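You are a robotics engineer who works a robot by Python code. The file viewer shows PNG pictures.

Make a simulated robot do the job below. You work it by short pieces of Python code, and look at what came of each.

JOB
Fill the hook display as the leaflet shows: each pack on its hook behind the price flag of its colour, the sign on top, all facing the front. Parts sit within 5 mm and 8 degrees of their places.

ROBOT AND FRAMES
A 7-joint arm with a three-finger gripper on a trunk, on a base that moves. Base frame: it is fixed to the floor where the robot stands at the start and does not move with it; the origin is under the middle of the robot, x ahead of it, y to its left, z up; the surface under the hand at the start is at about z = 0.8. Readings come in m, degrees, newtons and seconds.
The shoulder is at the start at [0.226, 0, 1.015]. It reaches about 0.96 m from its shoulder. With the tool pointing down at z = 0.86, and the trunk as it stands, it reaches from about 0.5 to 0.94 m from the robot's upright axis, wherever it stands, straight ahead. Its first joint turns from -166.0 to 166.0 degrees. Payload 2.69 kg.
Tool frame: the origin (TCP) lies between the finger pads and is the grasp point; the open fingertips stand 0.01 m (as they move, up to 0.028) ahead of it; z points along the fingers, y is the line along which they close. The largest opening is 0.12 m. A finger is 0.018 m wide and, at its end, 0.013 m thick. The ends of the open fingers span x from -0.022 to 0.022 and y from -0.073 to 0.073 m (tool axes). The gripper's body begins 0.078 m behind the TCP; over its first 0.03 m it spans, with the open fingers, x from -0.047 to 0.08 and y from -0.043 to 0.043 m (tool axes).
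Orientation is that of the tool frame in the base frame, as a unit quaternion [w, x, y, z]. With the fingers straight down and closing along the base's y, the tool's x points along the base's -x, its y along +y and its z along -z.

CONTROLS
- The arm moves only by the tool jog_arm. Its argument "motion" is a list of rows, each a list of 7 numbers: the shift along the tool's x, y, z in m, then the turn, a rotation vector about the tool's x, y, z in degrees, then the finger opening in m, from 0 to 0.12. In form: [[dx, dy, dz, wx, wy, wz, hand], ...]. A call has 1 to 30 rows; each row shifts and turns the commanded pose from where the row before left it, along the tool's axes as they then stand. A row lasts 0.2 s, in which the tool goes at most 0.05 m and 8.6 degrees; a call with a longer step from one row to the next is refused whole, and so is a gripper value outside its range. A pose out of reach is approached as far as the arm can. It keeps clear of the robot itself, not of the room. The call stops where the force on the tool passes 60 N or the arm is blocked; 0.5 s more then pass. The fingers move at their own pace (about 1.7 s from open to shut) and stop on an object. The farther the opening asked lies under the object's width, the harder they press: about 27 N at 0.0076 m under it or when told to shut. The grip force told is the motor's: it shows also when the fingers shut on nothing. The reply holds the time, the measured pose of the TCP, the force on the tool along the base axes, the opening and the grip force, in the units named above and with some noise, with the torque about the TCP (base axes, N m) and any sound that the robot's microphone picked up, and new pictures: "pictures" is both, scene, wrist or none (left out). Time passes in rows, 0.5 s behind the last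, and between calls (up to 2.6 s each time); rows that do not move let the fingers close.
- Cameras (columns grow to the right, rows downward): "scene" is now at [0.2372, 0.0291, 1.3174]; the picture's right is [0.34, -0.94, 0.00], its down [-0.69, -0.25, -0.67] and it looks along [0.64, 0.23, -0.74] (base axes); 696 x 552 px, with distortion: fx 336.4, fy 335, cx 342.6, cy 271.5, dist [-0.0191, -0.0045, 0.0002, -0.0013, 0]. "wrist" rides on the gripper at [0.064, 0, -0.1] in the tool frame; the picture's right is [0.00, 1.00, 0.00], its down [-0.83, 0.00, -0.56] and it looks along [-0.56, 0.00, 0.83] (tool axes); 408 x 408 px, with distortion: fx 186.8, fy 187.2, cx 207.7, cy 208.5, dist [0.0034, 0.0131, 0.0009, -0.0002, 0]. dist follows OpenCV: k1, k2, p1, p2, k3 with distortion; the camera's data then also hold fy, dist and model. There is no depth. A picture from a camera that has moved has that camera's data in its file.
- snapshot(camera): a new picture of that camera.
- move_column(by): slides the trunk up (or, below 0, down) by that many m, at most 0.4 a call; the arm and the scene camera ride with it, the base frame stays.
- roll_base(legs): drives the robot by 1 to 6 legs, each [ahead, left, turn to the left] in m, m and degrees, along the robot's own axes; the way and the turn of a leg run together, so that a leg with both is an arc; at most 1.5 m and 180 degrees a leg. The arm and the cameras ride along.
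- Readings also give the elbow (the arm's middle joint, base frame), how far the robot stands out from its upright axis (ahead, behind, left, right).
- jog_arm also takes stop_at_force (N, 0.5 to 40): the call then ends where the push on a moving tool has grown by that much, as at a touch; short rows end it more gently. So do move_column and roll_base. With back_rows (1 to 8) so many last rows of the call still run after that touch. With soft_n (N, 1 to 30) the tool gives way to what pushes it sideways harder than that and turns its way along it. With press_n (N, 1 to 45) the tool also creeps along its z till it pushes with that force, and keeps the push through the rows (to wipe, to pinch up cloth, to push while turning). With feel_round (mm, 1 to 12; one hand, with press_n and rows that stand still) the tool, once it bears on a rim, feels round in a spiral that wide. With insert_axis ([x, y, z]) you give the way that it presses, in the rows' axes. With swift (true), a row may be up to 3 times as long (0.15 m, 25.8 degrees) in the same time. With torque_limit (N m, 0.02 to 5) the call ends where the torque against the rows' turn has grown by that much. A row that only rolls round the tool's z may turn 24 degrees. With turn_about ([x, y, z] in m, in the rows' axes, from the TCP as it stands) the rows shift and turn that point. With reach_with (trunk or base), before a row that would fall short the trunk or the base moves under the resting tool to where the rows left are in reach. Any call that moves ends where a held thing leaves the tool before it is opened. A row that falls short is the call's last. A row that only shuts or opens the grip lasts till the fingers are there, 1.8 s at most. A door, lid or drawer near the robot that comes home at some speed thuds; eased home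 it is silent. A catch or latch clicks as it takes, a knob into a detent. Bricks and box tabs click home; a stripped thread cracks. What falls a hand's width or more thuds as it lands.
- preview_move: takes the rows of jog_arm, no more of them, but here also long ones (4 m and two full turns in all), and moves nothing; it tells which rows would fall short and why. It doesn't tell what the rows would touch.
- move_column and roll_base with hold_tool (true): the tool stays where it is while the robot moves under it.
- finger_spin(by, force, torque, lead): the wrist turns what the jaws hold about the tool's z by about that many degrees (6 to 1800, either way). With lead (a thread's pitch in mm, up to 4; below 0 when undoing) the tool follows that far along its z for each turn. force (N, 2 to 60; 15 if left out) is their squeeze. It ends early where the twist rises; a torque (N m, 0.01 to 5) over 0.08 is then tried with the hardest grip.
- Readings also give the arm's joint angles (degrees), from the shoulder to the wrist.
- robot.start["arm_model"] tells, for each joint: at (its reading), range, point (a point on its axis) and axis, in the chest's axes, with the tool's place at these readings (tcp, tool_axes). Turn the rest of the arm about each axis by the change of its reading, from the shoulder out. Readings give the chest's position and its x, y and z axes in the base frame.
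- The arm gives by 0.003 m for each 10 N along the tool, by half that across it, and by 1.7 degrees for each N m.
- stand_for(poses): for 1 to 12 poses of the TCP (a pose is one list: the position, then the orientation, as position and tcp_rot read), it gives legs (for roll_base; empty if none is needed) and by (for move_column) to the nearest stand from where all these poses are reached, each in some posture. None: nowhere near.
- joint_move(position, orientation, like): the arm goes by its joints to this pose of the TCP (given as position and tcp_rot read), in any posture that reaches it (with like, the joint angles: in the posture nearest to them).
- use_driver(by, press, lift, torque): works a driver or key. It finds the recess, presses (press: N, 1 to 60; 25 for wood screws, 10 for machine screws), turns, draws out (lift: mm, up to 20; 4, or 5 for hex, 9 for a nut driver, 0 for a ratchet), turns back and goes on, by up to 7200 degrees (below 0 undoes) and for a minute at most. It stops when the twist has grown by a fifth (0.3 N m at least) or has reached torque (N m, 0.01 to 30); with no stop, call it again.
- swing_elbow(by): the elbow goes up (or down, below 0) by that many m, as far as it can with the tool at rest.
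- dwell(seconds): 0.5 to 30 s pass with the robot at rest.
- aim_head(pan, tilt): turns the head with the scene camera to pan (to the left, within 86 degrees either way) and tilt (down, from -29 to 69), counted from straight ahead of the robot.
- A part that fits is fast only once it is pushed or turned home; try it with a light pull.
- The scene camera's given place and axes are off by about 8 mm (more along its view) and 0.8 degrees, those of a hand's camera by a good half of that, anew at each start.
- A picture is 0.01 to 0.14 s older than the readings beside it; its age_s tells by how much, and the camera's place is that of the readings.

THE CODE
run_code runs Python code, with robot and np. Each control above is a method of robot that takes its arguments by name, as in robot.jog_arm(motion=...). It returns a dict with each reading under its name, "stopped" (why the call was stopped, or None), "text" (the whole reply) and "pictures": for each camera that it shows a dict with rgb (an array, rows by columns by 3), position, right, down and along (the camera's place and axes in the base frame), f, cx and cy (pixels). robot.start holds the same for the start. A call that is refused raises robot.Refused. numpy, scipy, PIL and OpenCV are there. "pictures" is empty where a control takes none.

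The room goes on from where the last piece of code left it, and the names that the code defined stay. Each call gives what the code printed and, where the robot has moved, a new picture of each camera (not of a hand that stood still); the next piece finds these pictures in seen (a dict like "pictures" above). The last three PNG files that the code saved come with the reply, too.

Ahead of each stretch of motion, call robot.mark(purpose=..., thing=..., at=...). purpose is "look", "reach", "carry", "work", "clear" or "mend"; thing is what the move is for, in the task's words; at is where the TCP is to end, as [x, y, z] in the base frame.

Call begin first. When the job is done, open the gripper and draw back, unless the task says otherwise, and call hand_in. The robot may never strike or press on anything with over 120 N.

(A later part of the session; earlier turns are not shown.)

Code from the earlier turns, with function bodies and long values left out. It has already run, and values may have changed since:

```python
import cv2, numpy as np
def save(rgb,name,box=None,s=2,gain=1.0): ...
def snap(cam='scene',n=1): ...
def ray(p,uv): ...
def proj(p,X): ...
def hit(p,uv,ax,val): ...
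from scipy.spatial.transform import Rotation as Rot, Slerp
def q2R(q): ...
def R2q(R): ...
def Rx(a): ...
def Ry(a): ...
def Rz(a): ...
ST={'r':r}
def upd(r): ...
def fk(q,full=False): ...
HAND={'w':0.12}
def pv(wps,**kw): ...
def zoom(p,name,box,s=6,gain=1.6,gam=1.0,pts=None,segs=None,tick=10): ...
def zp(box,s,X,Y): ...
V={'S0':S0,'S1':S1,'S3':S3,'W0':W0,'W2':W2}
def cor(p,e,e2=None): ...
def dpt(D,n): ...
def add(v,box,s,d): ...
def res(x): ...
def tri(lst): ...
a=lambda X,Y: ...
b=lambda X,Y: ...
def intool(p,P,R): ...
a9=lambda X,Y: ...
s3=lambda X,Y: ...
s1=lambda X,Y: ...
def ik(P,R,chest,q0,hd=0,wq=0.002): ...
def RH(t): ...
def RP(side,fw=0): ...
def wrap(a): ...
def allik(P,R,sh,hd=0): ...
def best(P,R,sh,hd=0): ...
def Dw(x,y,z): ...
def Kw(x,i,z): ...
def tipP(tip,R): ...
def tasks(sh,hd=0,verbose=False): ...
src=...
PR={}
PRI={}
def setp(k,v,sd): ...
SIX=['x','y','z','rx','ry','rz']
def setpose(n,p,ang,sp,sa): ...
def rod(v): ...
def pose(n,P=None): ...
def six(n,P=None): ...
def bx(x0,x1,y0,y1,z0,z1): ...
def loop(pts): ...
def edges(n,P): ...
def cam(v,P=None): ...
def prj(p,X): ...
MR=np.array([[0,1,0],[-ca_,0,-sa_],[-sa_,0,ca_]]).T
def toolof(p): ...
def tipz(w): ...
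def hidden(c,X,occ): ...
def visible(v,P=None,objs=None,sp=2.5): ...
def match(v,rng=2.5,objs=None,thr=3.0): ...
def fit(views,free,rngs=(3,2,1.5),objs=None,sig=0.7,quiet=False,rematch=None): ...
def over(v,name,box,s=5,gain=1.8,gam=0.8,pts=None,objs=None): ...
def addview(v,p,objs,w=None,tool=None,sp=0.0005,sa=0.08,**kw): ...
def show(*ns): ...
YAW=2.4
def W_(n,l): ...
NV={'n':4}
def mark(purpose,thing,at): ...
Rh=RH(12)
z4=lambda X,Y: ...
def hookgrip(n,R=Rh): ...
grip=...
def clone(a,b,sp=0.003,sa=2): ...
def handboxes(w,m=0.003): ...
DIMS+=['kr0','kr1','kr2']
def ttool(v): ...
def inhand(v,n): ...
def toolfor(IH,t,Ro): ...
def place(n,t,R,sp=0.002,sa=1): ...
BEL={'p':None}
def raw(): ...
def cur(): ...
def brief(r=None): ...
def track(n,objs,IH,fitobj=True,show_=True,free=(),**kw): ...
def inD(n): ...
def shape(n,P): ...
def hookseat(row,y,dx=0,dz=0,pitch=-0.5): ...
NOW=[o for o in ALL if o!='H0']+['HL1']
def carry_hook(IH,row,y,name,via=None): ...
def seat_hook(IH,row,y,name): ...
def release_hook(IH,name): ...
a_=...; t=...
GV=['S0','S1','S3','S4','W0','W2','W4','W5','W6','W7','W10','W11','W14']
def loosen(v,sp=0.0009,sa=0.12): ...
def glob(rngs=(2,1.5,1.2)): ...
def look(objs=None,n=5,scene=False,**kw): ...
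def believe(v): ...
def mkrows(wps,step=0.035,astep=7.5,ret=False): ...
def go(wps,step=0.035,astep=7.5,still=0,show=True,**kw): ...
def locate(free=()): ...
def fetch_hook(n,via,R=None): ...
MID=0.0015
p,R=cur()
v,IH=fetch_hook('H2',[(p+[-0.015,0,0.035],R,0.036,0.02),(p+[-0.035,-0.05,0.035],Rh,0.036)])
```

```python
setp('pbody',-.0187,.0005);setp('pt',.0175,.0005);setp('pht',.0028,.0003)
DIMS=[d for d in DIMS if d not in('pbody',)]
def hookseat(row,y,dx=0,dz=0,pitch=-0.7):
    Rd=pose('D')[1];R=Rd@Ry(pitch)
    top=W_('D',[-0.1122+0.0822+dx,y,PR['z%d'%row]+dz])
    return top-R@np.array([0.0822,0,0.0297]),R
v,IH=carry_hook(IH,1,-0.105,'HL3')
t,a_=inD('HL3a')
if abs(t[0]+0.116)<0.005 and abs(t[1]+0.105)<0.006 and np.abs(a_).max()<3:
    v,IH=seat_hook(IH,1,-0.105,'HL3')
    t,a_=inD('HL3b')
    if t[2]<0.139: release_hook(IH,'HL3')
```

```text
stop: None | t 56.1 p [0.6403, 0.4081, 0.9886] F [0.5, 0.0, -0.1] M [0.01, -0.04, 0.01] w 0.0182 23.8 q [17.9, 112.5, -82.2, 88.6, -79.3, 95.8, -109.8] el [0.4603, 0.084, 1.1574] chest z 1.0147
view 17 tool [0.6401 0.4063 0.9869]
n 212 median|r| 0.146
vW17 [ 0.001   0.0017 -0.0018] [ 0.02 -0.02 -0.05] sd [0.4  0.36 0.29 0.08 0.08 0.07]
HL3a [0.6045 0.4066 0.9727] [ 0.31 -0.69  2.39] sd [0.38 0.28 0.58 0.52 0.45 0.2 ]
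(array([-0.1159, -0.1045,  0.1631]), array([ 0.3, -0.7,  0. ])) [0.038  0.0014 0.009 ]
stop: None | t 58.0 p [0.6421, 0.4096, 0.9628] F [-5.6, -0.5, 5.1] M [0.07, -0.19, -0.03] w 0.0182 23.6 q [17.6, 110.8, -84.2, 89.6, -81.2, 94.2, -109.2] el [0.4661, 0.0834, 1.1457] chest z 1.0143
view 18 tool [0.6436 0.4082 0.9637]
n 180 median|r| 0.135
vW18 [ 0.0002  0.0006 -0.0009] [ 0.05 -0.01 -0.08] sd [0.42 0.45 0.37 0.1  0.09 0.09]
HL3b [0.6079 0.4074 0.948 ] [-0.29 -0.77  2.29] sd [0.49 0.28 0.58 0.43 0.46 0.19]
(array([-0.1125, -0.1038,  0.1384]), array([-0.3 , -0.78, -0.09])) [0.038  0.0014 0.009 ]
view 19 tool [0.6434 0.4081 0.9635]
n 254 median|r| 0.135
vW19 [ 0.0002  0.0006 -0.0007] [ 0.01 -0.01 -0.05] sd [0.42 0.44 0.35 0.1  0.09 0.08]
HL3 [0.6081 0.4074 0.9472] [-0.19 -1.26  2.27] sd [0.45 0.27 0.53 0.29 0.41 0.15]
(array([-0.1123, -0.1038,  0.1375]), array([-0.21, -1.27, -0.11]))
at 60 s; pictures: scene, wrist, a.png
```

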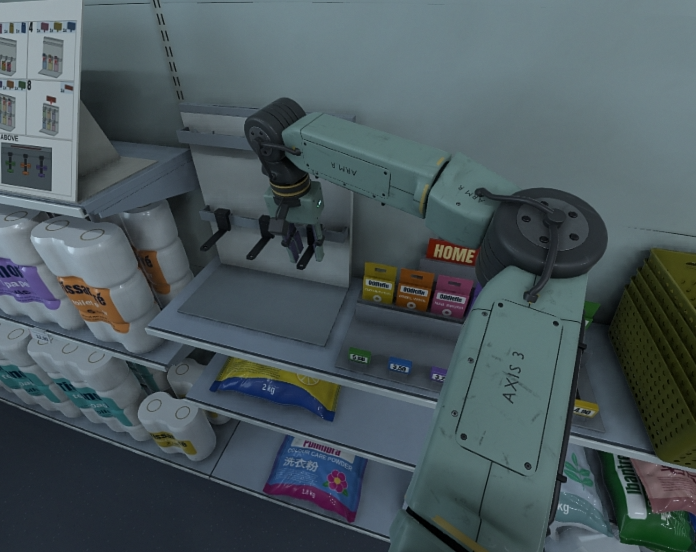

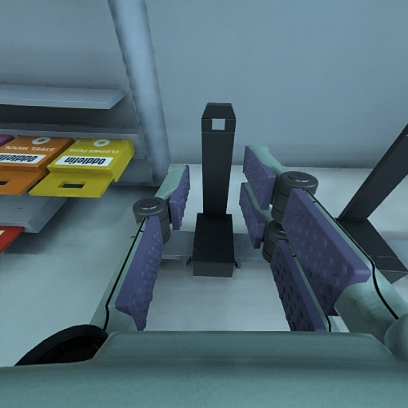

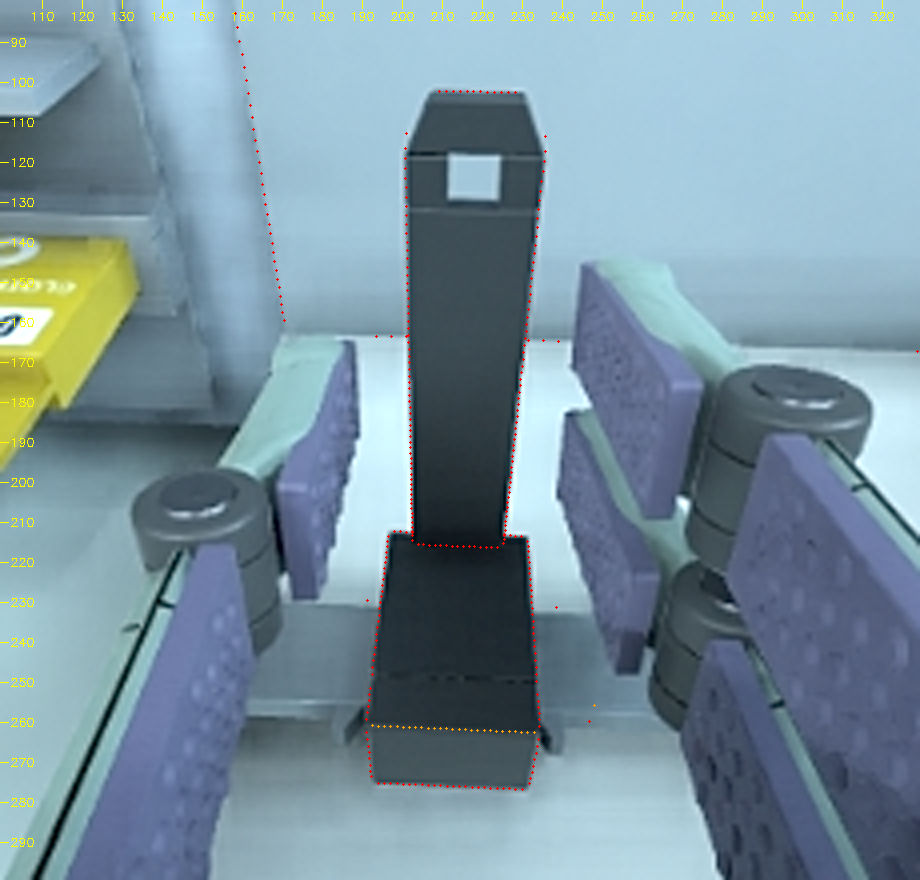

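```python
exec(src[src.index('def visible'):src.index('def match')].replace('/sp,0,60)','/sp,0,200)'))
V['W19']['objs']=list(NOW);fit(['W19'],['vW19.','HL3.'],rngs=(3,3,2,1.5));print(inD('HL3'));believe('W19');GV+=['W19','W15']
def packgrip(n,t=25,u0=-0.016,margin=0.002):
    tp,Rp=pose(n);R=RP(t);s,c=np.sin(np.radians(t)),np.cos(np.radians(t))
    d=-0.012*abs(s)-0.0039*c-margin
    return tp+u0*R[:,0]+(d-0.0262)*R[:,2]-MID*R[:,1],R
G,Rg=packgrip('P2');p,R=cur()
def mid(Ra,Rb,f): return Ra@rod(Rot.from_matrix(Ra.T@Rb).as_rotvec()*f)
wps=[(p+[-0.015,0,0.035],R,0.036,0.02),(p+[-0.04,-0.06,0.04],mid(R,Rg,0.15),0.024),(G+[0,0.02,0.05],mid(R,Rg,0.93),0.024),(G+[0,0,0.026],Rg,0.024,0.013)]
pv(wps);mark('reach','pink pack',G);go(wps)
v=locate();print(cur()[0]-G)
over(v,'a.png',(0,0,408,340),4,1.4)
```

```text
n 539 median|r| 0.264
(array([-0.1135, -0.1034,  0.1368]), array([ 0.06, -1.19, -0.37]))
every row is in reach
stop: None | t 63.7 p [0.6997, 0.0913, 0.9547] F [-0.6, -0.6, 0.4] M [0.03, 0.03, 0.03] w 0.024 0.0 q [54.7, 99.6, -78.5, 76.9, -59.9, 93.0, -64.4] el [0.3718, -0.1182, 1.0827] chest z 1.0142
view 20 tool [0.7006 0.0917 0.9535]
vW20 [ 0.0036 -0.0011 -0.0019] [ 0.12 -0.63 -0.48] sd [0.22 0.32 0.26 0.08 0.07 0.03]
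[0.005  0.0016 0.0229]
at 64 s; pictures: scene, wrist, a.png
```

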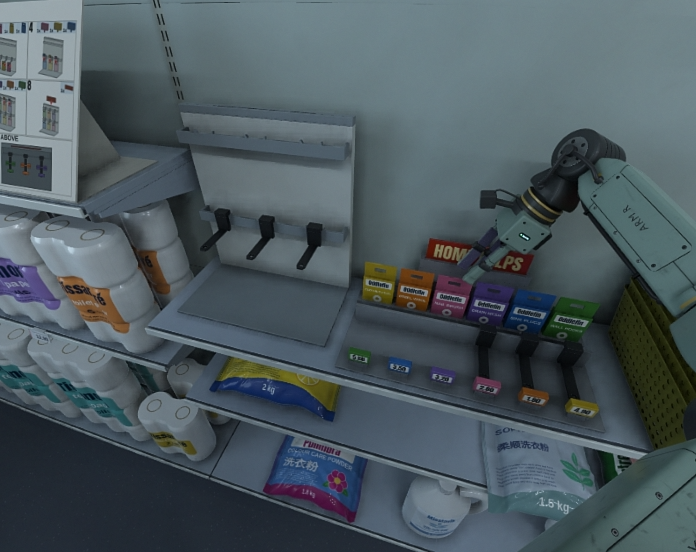

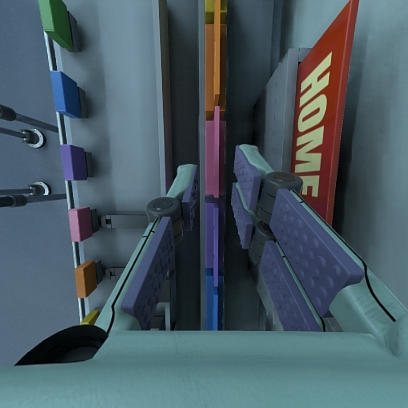

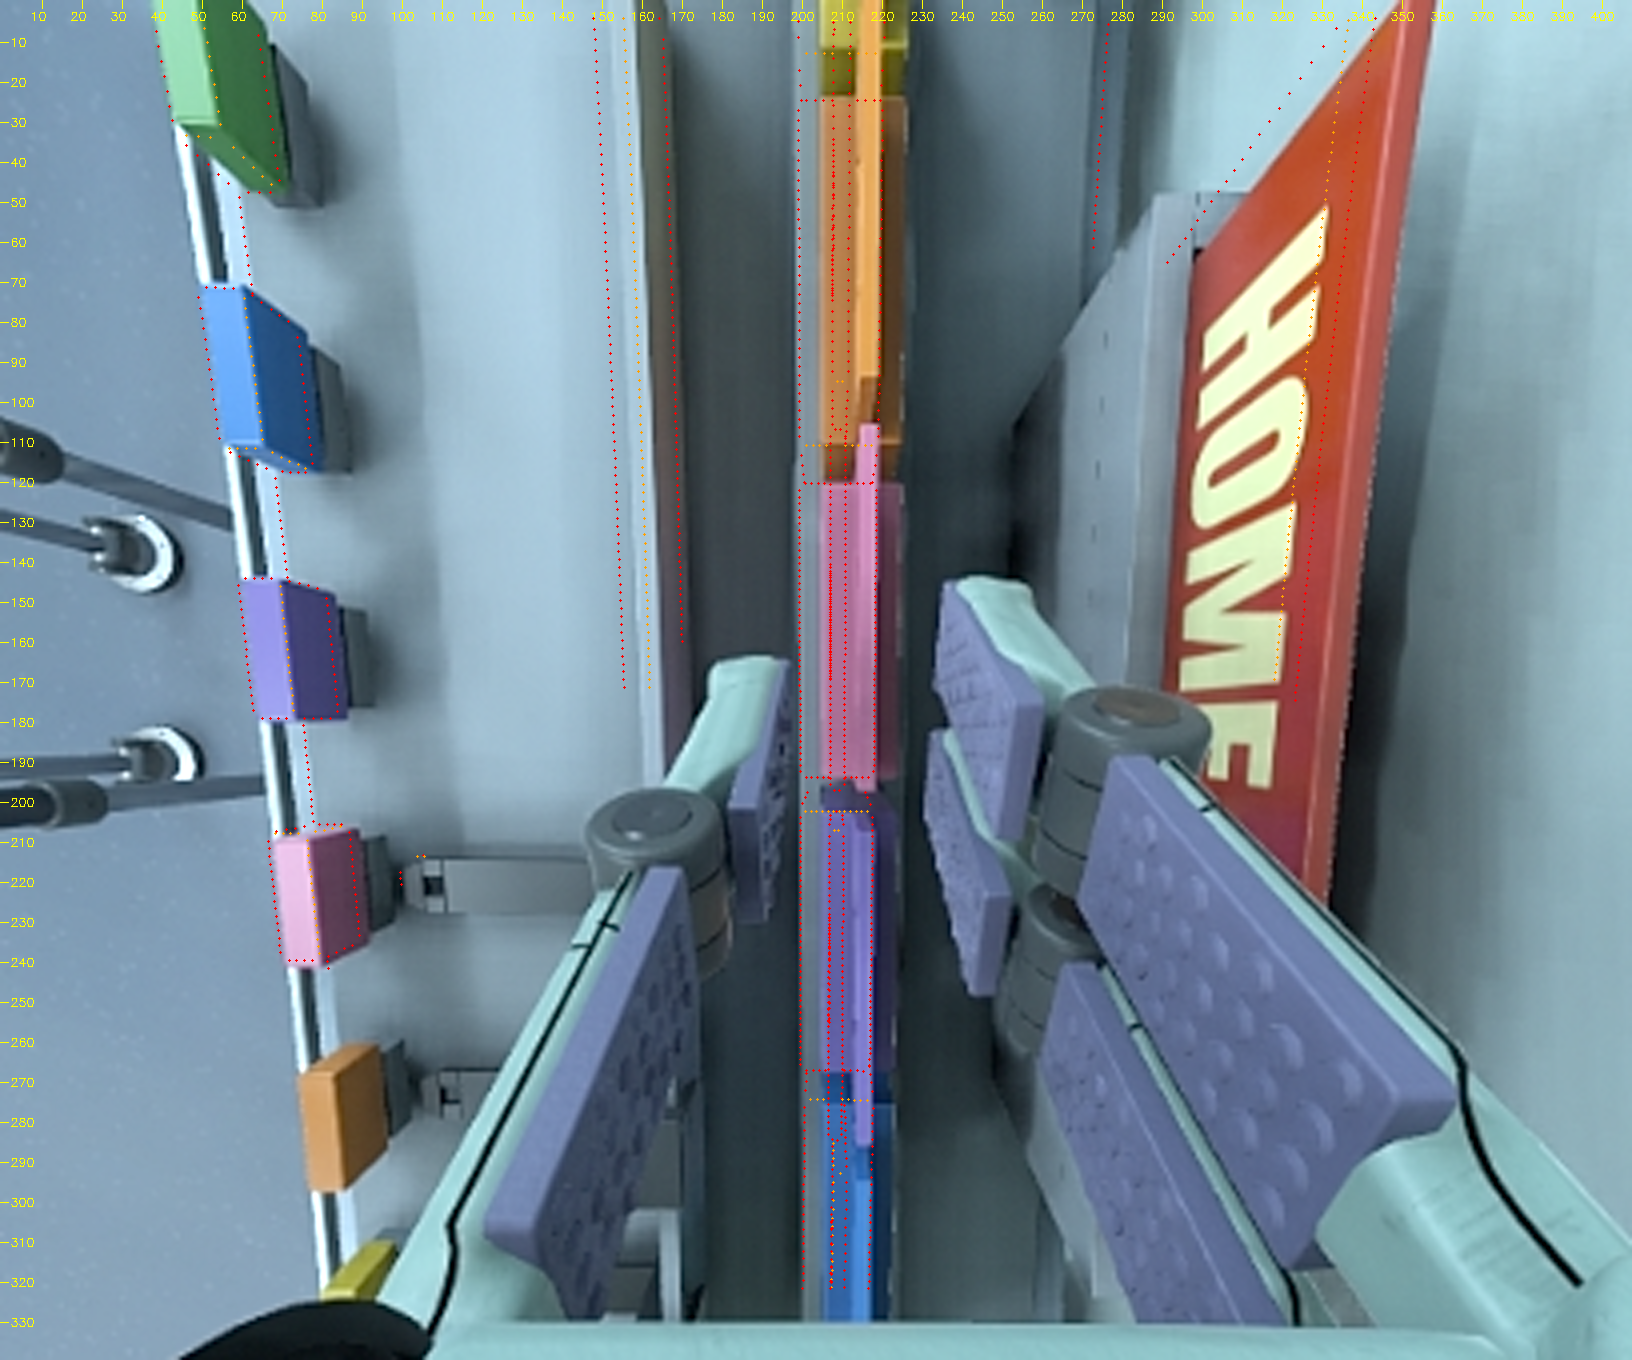

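```python
def zero(v):
    for k in SIX: PR['v'+v+'.'+k]=0
zero('W20');over('W20','a.png',(0,0,408,340),4,1.4)
fit(['W20'],['vW20.'],rngs=(2,1.5,1.5));show('vW20')
```

```text
n 596 median|r| 0.45
vW20 [ 0.0016 -0.0017  0.0028] [ 0.08  0.03 -0.19] sd [0.21 0.34 0.18 0.09 0.06 0.03]
at 64 s; pictures: a.png
```

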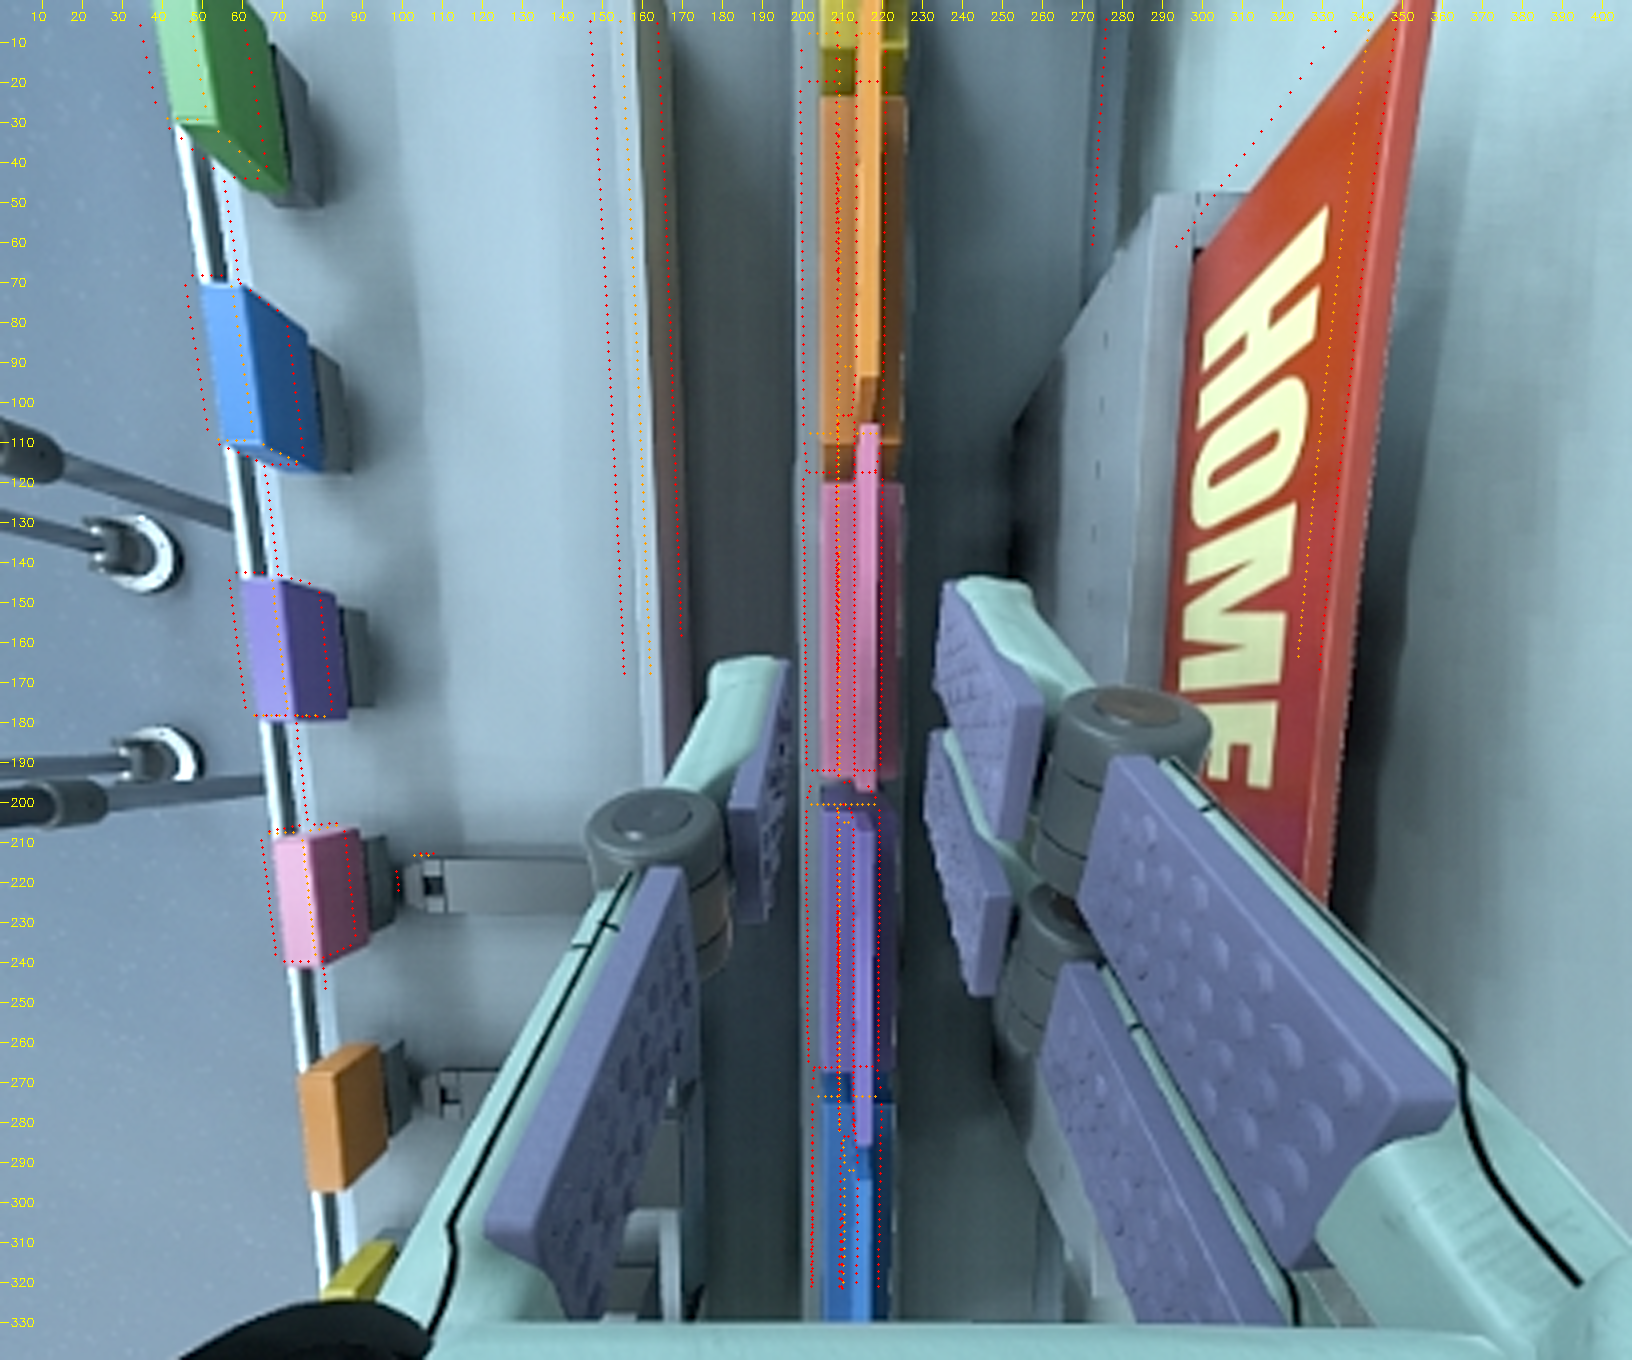

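```python
def coarse(v,objs=None,rng=0.006,st=0.001,target=None):
    p=V[v];im=cv2.cvtColor(p['rgb'].astype(np.float32),cv2.COLOR_RGB2YCrCb)*np.array([1,2,2],np.float32)
    im=cv2.GaussianBlur(im,(0,0),0.8);gx=cv2.Sobel(im,cv2.CV_32F,1,0)/8;gy=cv2.Sobel(im,cv2.CV_32F,0,1)/8
    X=[];N=[]
    for n,I,S,K,uv,tg in visible(v,objs=objs,sp=3):
        e=edges(n,PR);k=K<2;X.append((e[I,0]+(e[I,1]-e[I,0])*S[:,None])[k]);N.append(np.stack([-tg[:,1],tg[:,0]],1)[k])
    X=np.concatenate(X);N=np.concatenate(N);c=cam(v);g=np.arange(-rng,rng+1e-6,st)
    T=np.stack(np.meshgrid(g,g,g),-1).reshape(-1,3)
    uv=prj(c,X[None]-(T@c['R'].T)[:,None]).astype(np.float32)
    a=cv2.remap(gx,uv[...,0],uv[...,1],cv2.INTER_LINEAR);b=cv2.remap(gy,uv[...,0],uv[...,1],cv2.INTER_LINEAR)
    s=np.sqrt(np.minimum(np.linalg.norm(a*N[None,:,:1]+b*N[None,:,1:],axis=2),15)).mean(1);s*=1-0.03*(T**2).sum(1)/0.005**2
    t=T[s.argmax()]
    if target is None:
        for k,d in zip('xyz',t): PR['v'+v+'.'+k]+=d
    else:
        for k,d in zip('xyz',-c['R']@t): PR[target+'.'+k]+=d
    return t
zero('W20');loosen('W20',0.002);print(coarse('W20'));fit(['W20'],['vW20.'],rngs=(2,1.5,1.5));show('vW20')
GV.append('W20');DIMS+=['gt'];glob()
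show('cS','cW',*['v'+v for v in GV],'D','P2','G',*DIMS);print(inD('HL1'),inD('HL2'),inD('HL3'))
over('W20','a.png',(0,0,408,340),4,1.4)
ct=intool(cam('W20'),*ttool('W20'))
for xy in [(790,660),(790,745),(945,582),(934,680),(930,735),(923,810)]: print(hit(ct,z4(*xy),2,0.026))
```

```text
[-0.004 -0.002  0.   ]
n 977 median|r| 0.379
vW20 [-0.0043 -0.0017  0.0003] [ 0.03  0.19 -0.01] sd [0.15 0.23 0.12 0.06 0.04 0.02]
n 12025 median|r| 0.145
cS [ 0.0023  0.0005 -0.0036] [-0.75  0.14 -0.47] sd [0.56 0.6  0.68 0.06 0.06 0.05]
cW [-0.0049  0.0049  0.0093] [ 0.   -0.04 -0.05] sd [0.38 0.4  0.43 0.06 0.05 0.05]
vS0 [ 0.0001  0.0001 -0.0002] [ 0.01  0.01 -0.02] sd [0.39 0.42 0.35 0.05 0.05 0.04]
vS1 [-0.0004 -0.      0.0002] [ 0.   -0.02  0.01] sd [0.42 0.42 0.35 0.05 0.05 0.05]
vS3 [0.0003 0.     0.    ] [-0.01 -0.    0.02] sd [0.43 0.42 0.4  0.05 0.05 0.04]
vS4 [-0.     -0.0001  0.    ] [-0.02  0.02 -0.02] sd [0.39 0.42 0.31 0.05 0.05 0.04]
vW0 [0.0002 0.0006 0.0001] [-0.    0.01  0.03] sd [0.58 0.62 0.56 0.1  0.09 0.08]
vW2 [ 0.0003 -0.0002 -0.0013] [ 0.   -0.05  0.03] sd [0.59 0.42 0.44 0.07 0.07 0.05]
vW4 [0.0011 0.0003 0.0005] [-0.07  0.    0.06] sd [0.54 0.56 0.45 0.08 0.07 0.06]
vW5 [ 0.001  -0.0005  0.0008] [ 0.   -0.05 -0.04] sd [0.33 0.34 0.3  0.07 0.06 0.05]
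vW6 [0.     0.0004 0.0006] [-0.08 -0.03  0.07] sd [0.33 0.32 0.31 0.07 0.06 0.05]
vW7 [ 0.0011  0.0002 -0.0004] [-0.    0.08  0.03] sd [0.57 0.43 0.57 0.08 0.09 0.07]
vW10 [-0.001   0.0001  0.0003] [-0.03 -0.01 -0.1 ] sd [0.51 0.43 0.6  0.09 0.1  0.06]
vW11 [-0.0002 -0.0002 -0.0005] [ 0.06  0.02 -0.15] sd [0.33 0.33 0.31 0.07 0.06 0.05]
vW14 [-0.      0.0008  0.0013] [-0.06  0.08  0.04] sd [0.49 0.4  0.4  0.08 0.09 0.06]
vW19 [ 0.     -0.0008 -0.0003] [0.06 0.08 0.22] sd [0.45 0.42 0.4  0.09 0.09 0.06]
vW15 [-0.001  -0.0001 -0.0007] [ 0.04 -0.05 -0.07] sd [0.35 0.35 0.32 0.07 0.07 0.05]
vW20 [-0.0016 -0.0005  0.0002] [ 0.09 -0.09 -0.11] sd [0.53 0.49 0.4  0.08 0.07 0.05]
D [0.7159 0.5153 0.8087] [-0.    0.01  2.38] sd [0.42 0.36 0.29 0.02 0.02 0.06]
P2 [0.6989 0.1212 0.9045] [-0.01  0.61  2.42] sd [0.35 0.33 0.26 0.12 0.2  0.18]
G [0.7631 0.0869 0.9579] [0.04 2.33 2.53] sd [0.51 0.4  0.42 0.16 0.67 0.18]
hw 0.169; bd 0.1769; rx -0.0302; rw 0.1652; z1 0.1662; z2 0.3365; rh 0.0215; zt 0.3746; ch 0.0118; rt 0.006; bt 0.0214; hbw 0.0178; hbt 0.0034; htip 0.0086; hsw 0.0275; hsh 0.0397; hsb -0.0033; hsd 0.0193; pw 0.0659; pt 0.0181; psw 0.0237; psh 0.0079; ptop 0.013; ft 0.0118; fw 0.0396; fh 0.0196; gw 0.2; k0 -0.0476; k2 -0.4156; k3 0.0408; kz 0.8051; plw 0.0557; pl0 -0.041; pl1 -0.0234; flw 0.0321; fl0 0.0001; fl1 0.0164; hft 0.0085; pht 0.0031; kr0 0.0778; kr1 0.0837; kr2 0.8505; gt 0.0031; (array([-0.1105,  0.1059,  0.1347]), array([ 0.19, -1.49, -0.06])) (array([-0.1115,  0.0016,  0.1353]), array([-0.13, -1.54, -0.09])) (array([-0.113 , -0.1044,  0.1366]), array([ 0.05, -1.1 , -0.24]))
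[ 0.0093 -0.0122  0.026 ]
[-0.0066 -0.0127  0.026 ]
[0.0222 0.0128 0.026 ]
[0.0058 0.0123 0.026 ]
[-0.0046  0.0124  0.026 ]
[-0.0203  0.0122  0.026 ]
at 64 s; pictures: a.png
```

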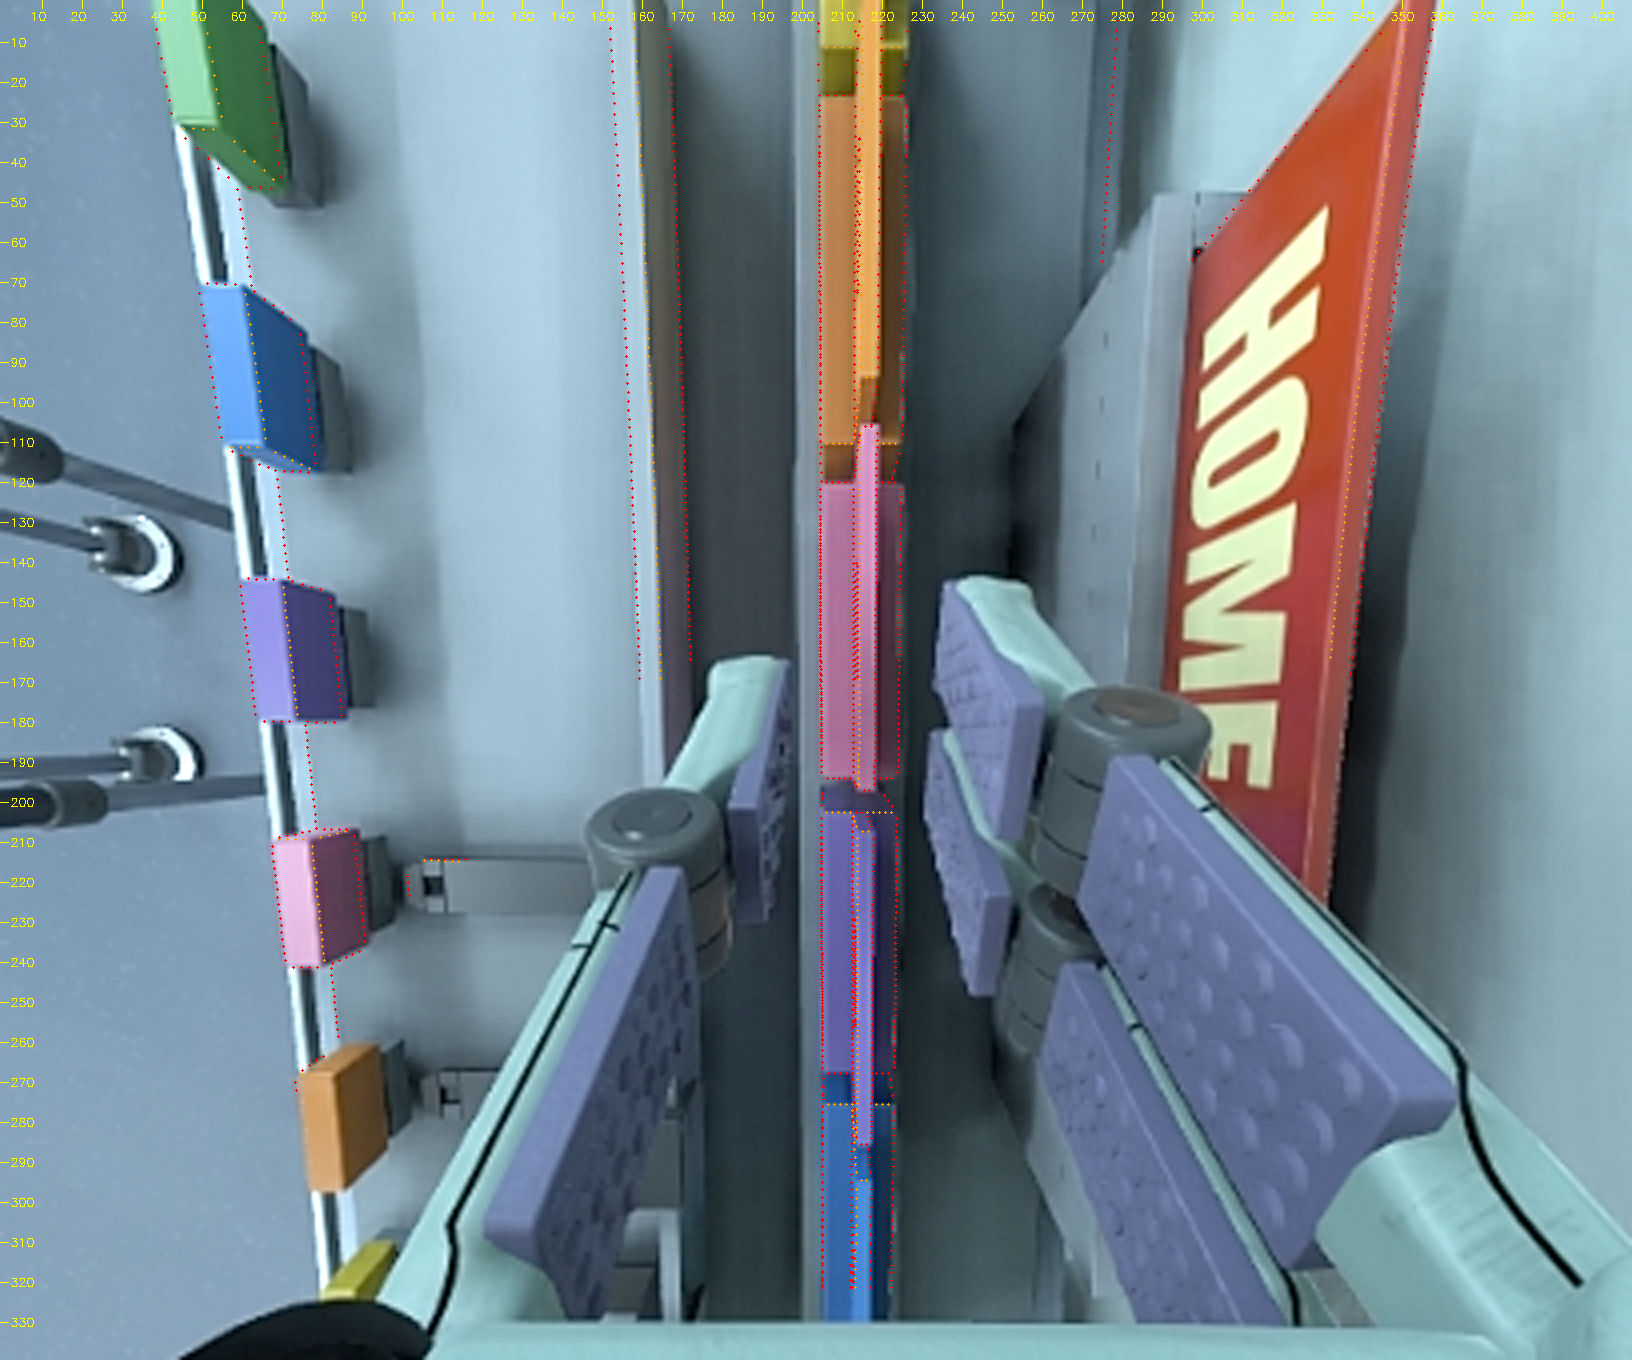

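```python
MID=0.0
BEL['Rc']=Rg.copy();believe('W20')
G,Rg=packgrip('P2');print(cur()[0]-G)
mark('reach','pink pack',G);go([(G,Rg,0.016,0.01)])
grip(0.0,1)
def held_look(n,h,scene=False):
    NOW.remove(n);clone(n,h,0.002,1.5)
    v=look(NOW+[h],hm=0.001,scene=scene)
    for k,b in zip('xyz',V[v]['tool'][1].T@BEL['b']@MR): PR['v'+v+'.'+k]=b
    coarse(v,NOW,0.004);fit([v],['v'+v+'.'],rngs=(2,1.5),objs=NOW,quiet=True)
    coarse(v,[h],0.002,0.0005,target=h)
    fit([v],['v'+v+'.',h+'.'],rngs=(2,1.5,1.5));believe(v);show('v'+v,n,h)
    return v,inhand(v,h)
v,IH=held_look('P2','P2h',True);print(IH)
over(v,'a.png',(120,60,320,280),5,1.4);over('S'+v[1:],'b.png',(410,220,520,330),9,1.6)
```

```text
[-0.0014  0.001   0.0221]
stop: None | t 64.6 p [0.7012, 0.0917, 0.932] F [0.7, -0.1, 0.4] M [0.01, 0.04, 0.0] w 0.0162 0.2 q [54.8, 98.0, -79.7, 77.8, -61.4, 91.6, -65.2] el [0.3703, -0.1216, 1.0666] chest z 1.0141
stop: None | t 65.4 p [0.7011, 0.0918, 0.9322] F [-0.7, -0.3, -0.2] M [-0.01, -0.01, 0.04] w 0.0028 24.7 q [54.8, 98.0, -79.7, 77.9, -61.4, 91.6, -65.1] el [0.3689, -0.1223, 1.0726] chest z 1.0141
['mean force: [0.07, 0.01, 0.55]']
view 21 tool [0.7022 0.0935 0.932 ]
n 710 median|r| 0.21
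vW21 [-0.001   0.0009  0.0001] [-0.05 -0.13 -0.12] sd [0.17 0.21 0.1  0.05 0.04 0.04]
P2 [0.6989 0.1212 0.9045] [-0.01  0.61  2.42] sd [0.35 0.33 0.26 0.12 0.2  0.18]
P2h [0.6997 0.121  0.9059] [-0.77  0.49  3.22] sd [0.1  0.64 1.34 0.82 0.24 0.25]
(array([0.0151, 0.0001, 0.0356]), array([[ 0.0021,  0.9032,  0.4292],
       [ 0.9999, -0.007 ,  0.01  ],
       [ 0.012 ,  0.4292, -0.9031]]))
at 65 s; pictures: scene, wrist, a.png, b.png
```

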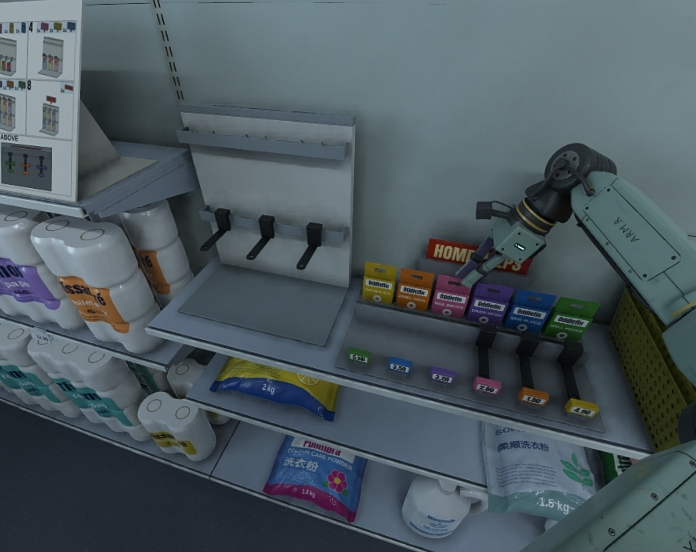

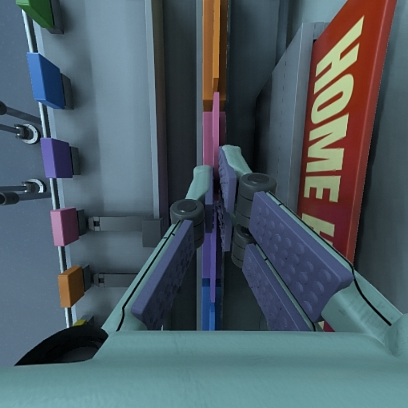

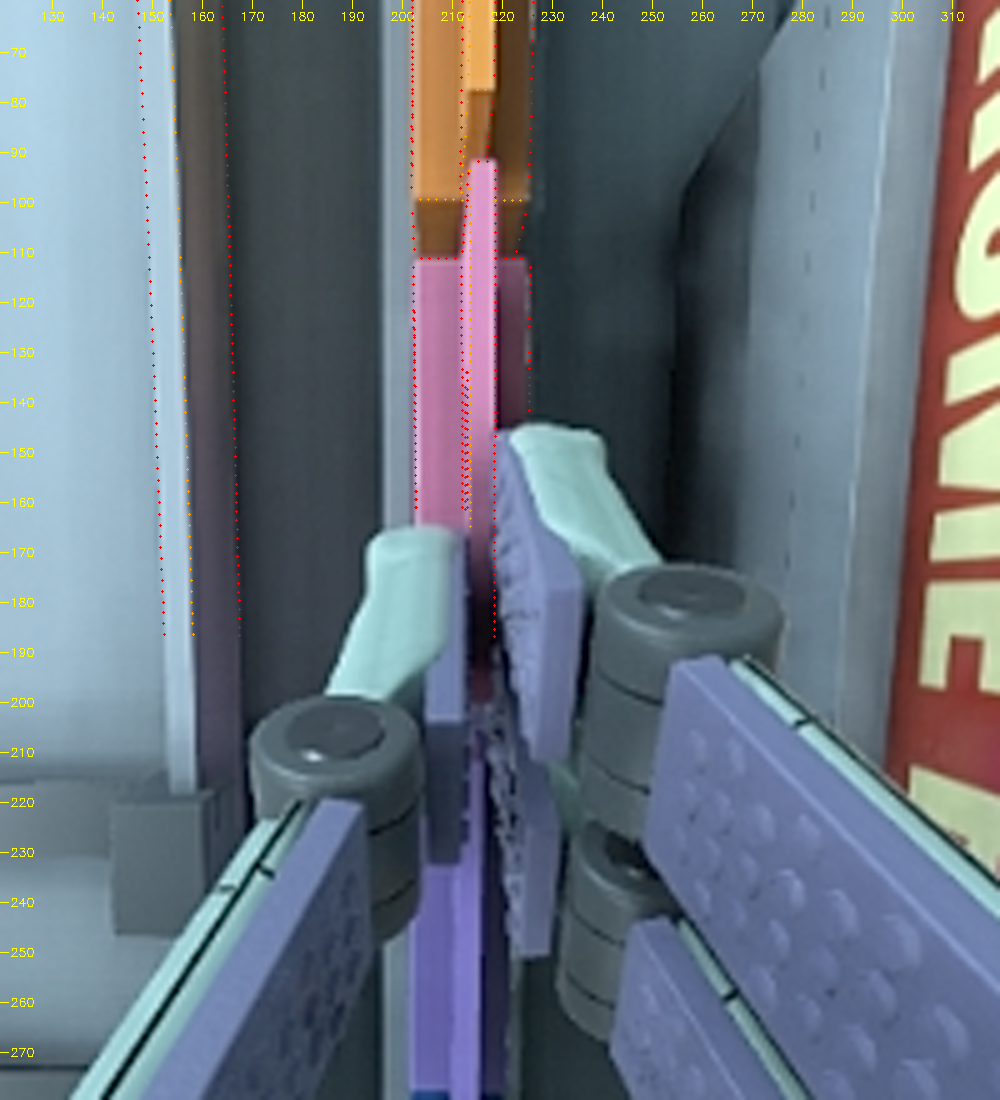

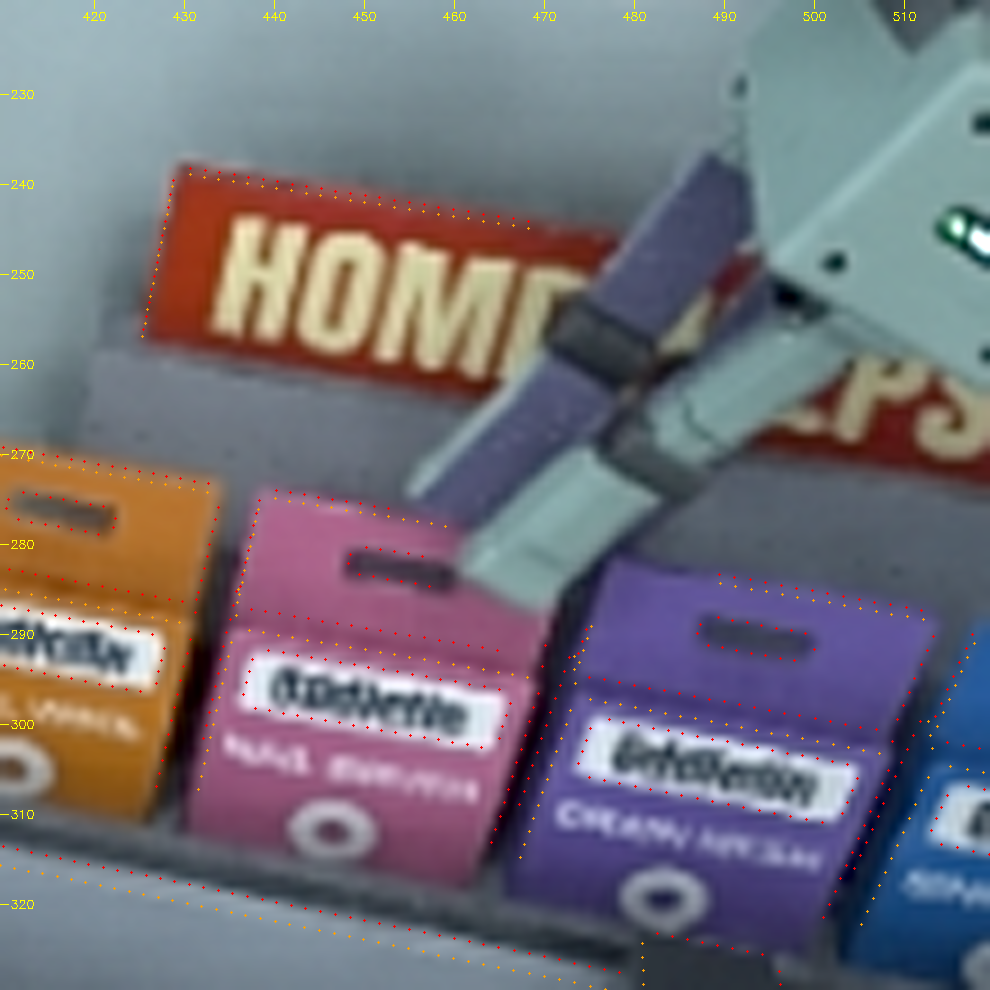

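```python
def tighten(h,n):
    for k,s in(('y',0.0005),('z',0.0002),('rx',0.15)): setp(h+'.'+k,PR[n+'.'+k],s)
tighten('P2h','P2');fit(['W21'],['vW21.','P2h.'],rngs=(1.5,1.5));believe('W21');IH=inhand('W21','P2h');print(IH)
def onhook(hk,x,dz=0,fw=9):
    t,R=pose(hk);return t+R@np.array([x,0,-0.0018+dz]),Rz(YAW)@Ry(-fw)
XP=0.0708-0.0345
def carry_pack(IH,hk,name,thing,fw=9,via=None):
    p,R=cur();T=toolfor(IH,*onhook(hk,-0.018,0,fw));mark('carry',thing,toolfor(IH,*onhook(hk,XP,0,fw))[0])
    wps=[(p+[0,0,0.04],R,None,0.014),(p+[-0.008,0,0.075],R,None,0.02),(p+[-0.06,0.01,0.085],R,None,0.03)]+(via(p,R,T) if via else [])+[(T[0]+[-0.012,-0.08,0.025],T[1],None),(T[0]+[-0.008,-0.01,0.003],T[1],None,0.025),(T[0],T[1],None,0.008)]
    go(wps,still=1)
carry_pack(IH,'HL3','PL3','pink pack')
v=look(NOW+['PL3a'],hm=0.001,scene=True);s='S'+v[1:]
p,R=ttool(v);place('PL3a',p+R@IH[0],R@IH[1])
print(coarse(v,NOW,0.004));fit([v],['v'+v+'.'],rngs=(2,1.5),objs=NOW);show('v'+v)
p,R=ttool(v);place('PL3a',p+R@IH[0],R@IH[1])
over(v,'a.png',(0,0,408,340),4,1.4);over(s,'b.png',(250,200,360,320),9,1.6)
```

```text
n 708 median|r| 0.218
(array([0.0146, 0.0001, 0.0369]), array([[ 0.0011,  0.9088,  0.4173],
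       [ 0.9999, -0.007 ,  0.0126],
       [ 0.0143,  0.4172, -0.9087]]))
stop: None | t 69.5 p [0.5886, 0.3753, 0.9734] F [0.1, 0.3, -0.4] M [0.0, -0.01, -0.01] w 0.0028 24.1 q [42.4, 108.6, -76.7, 110.2, -67.6, 68.8, -22.4] el [0.413, -0.0542, 1.1388] chest z 1.0144
view 22 tool [0.5887 0.375  0.9723]
[ 0.     0.    -0.001]
n 214 median|r| 0.184
vW22 [-0.0006  0.0005 -0.0007] [0.08 0.14 0.05] sd [0.35 0.22 0.24 0.08 0.07 0.06]
at 69 s; pictures: scene, wrist, a.png, b.png
```

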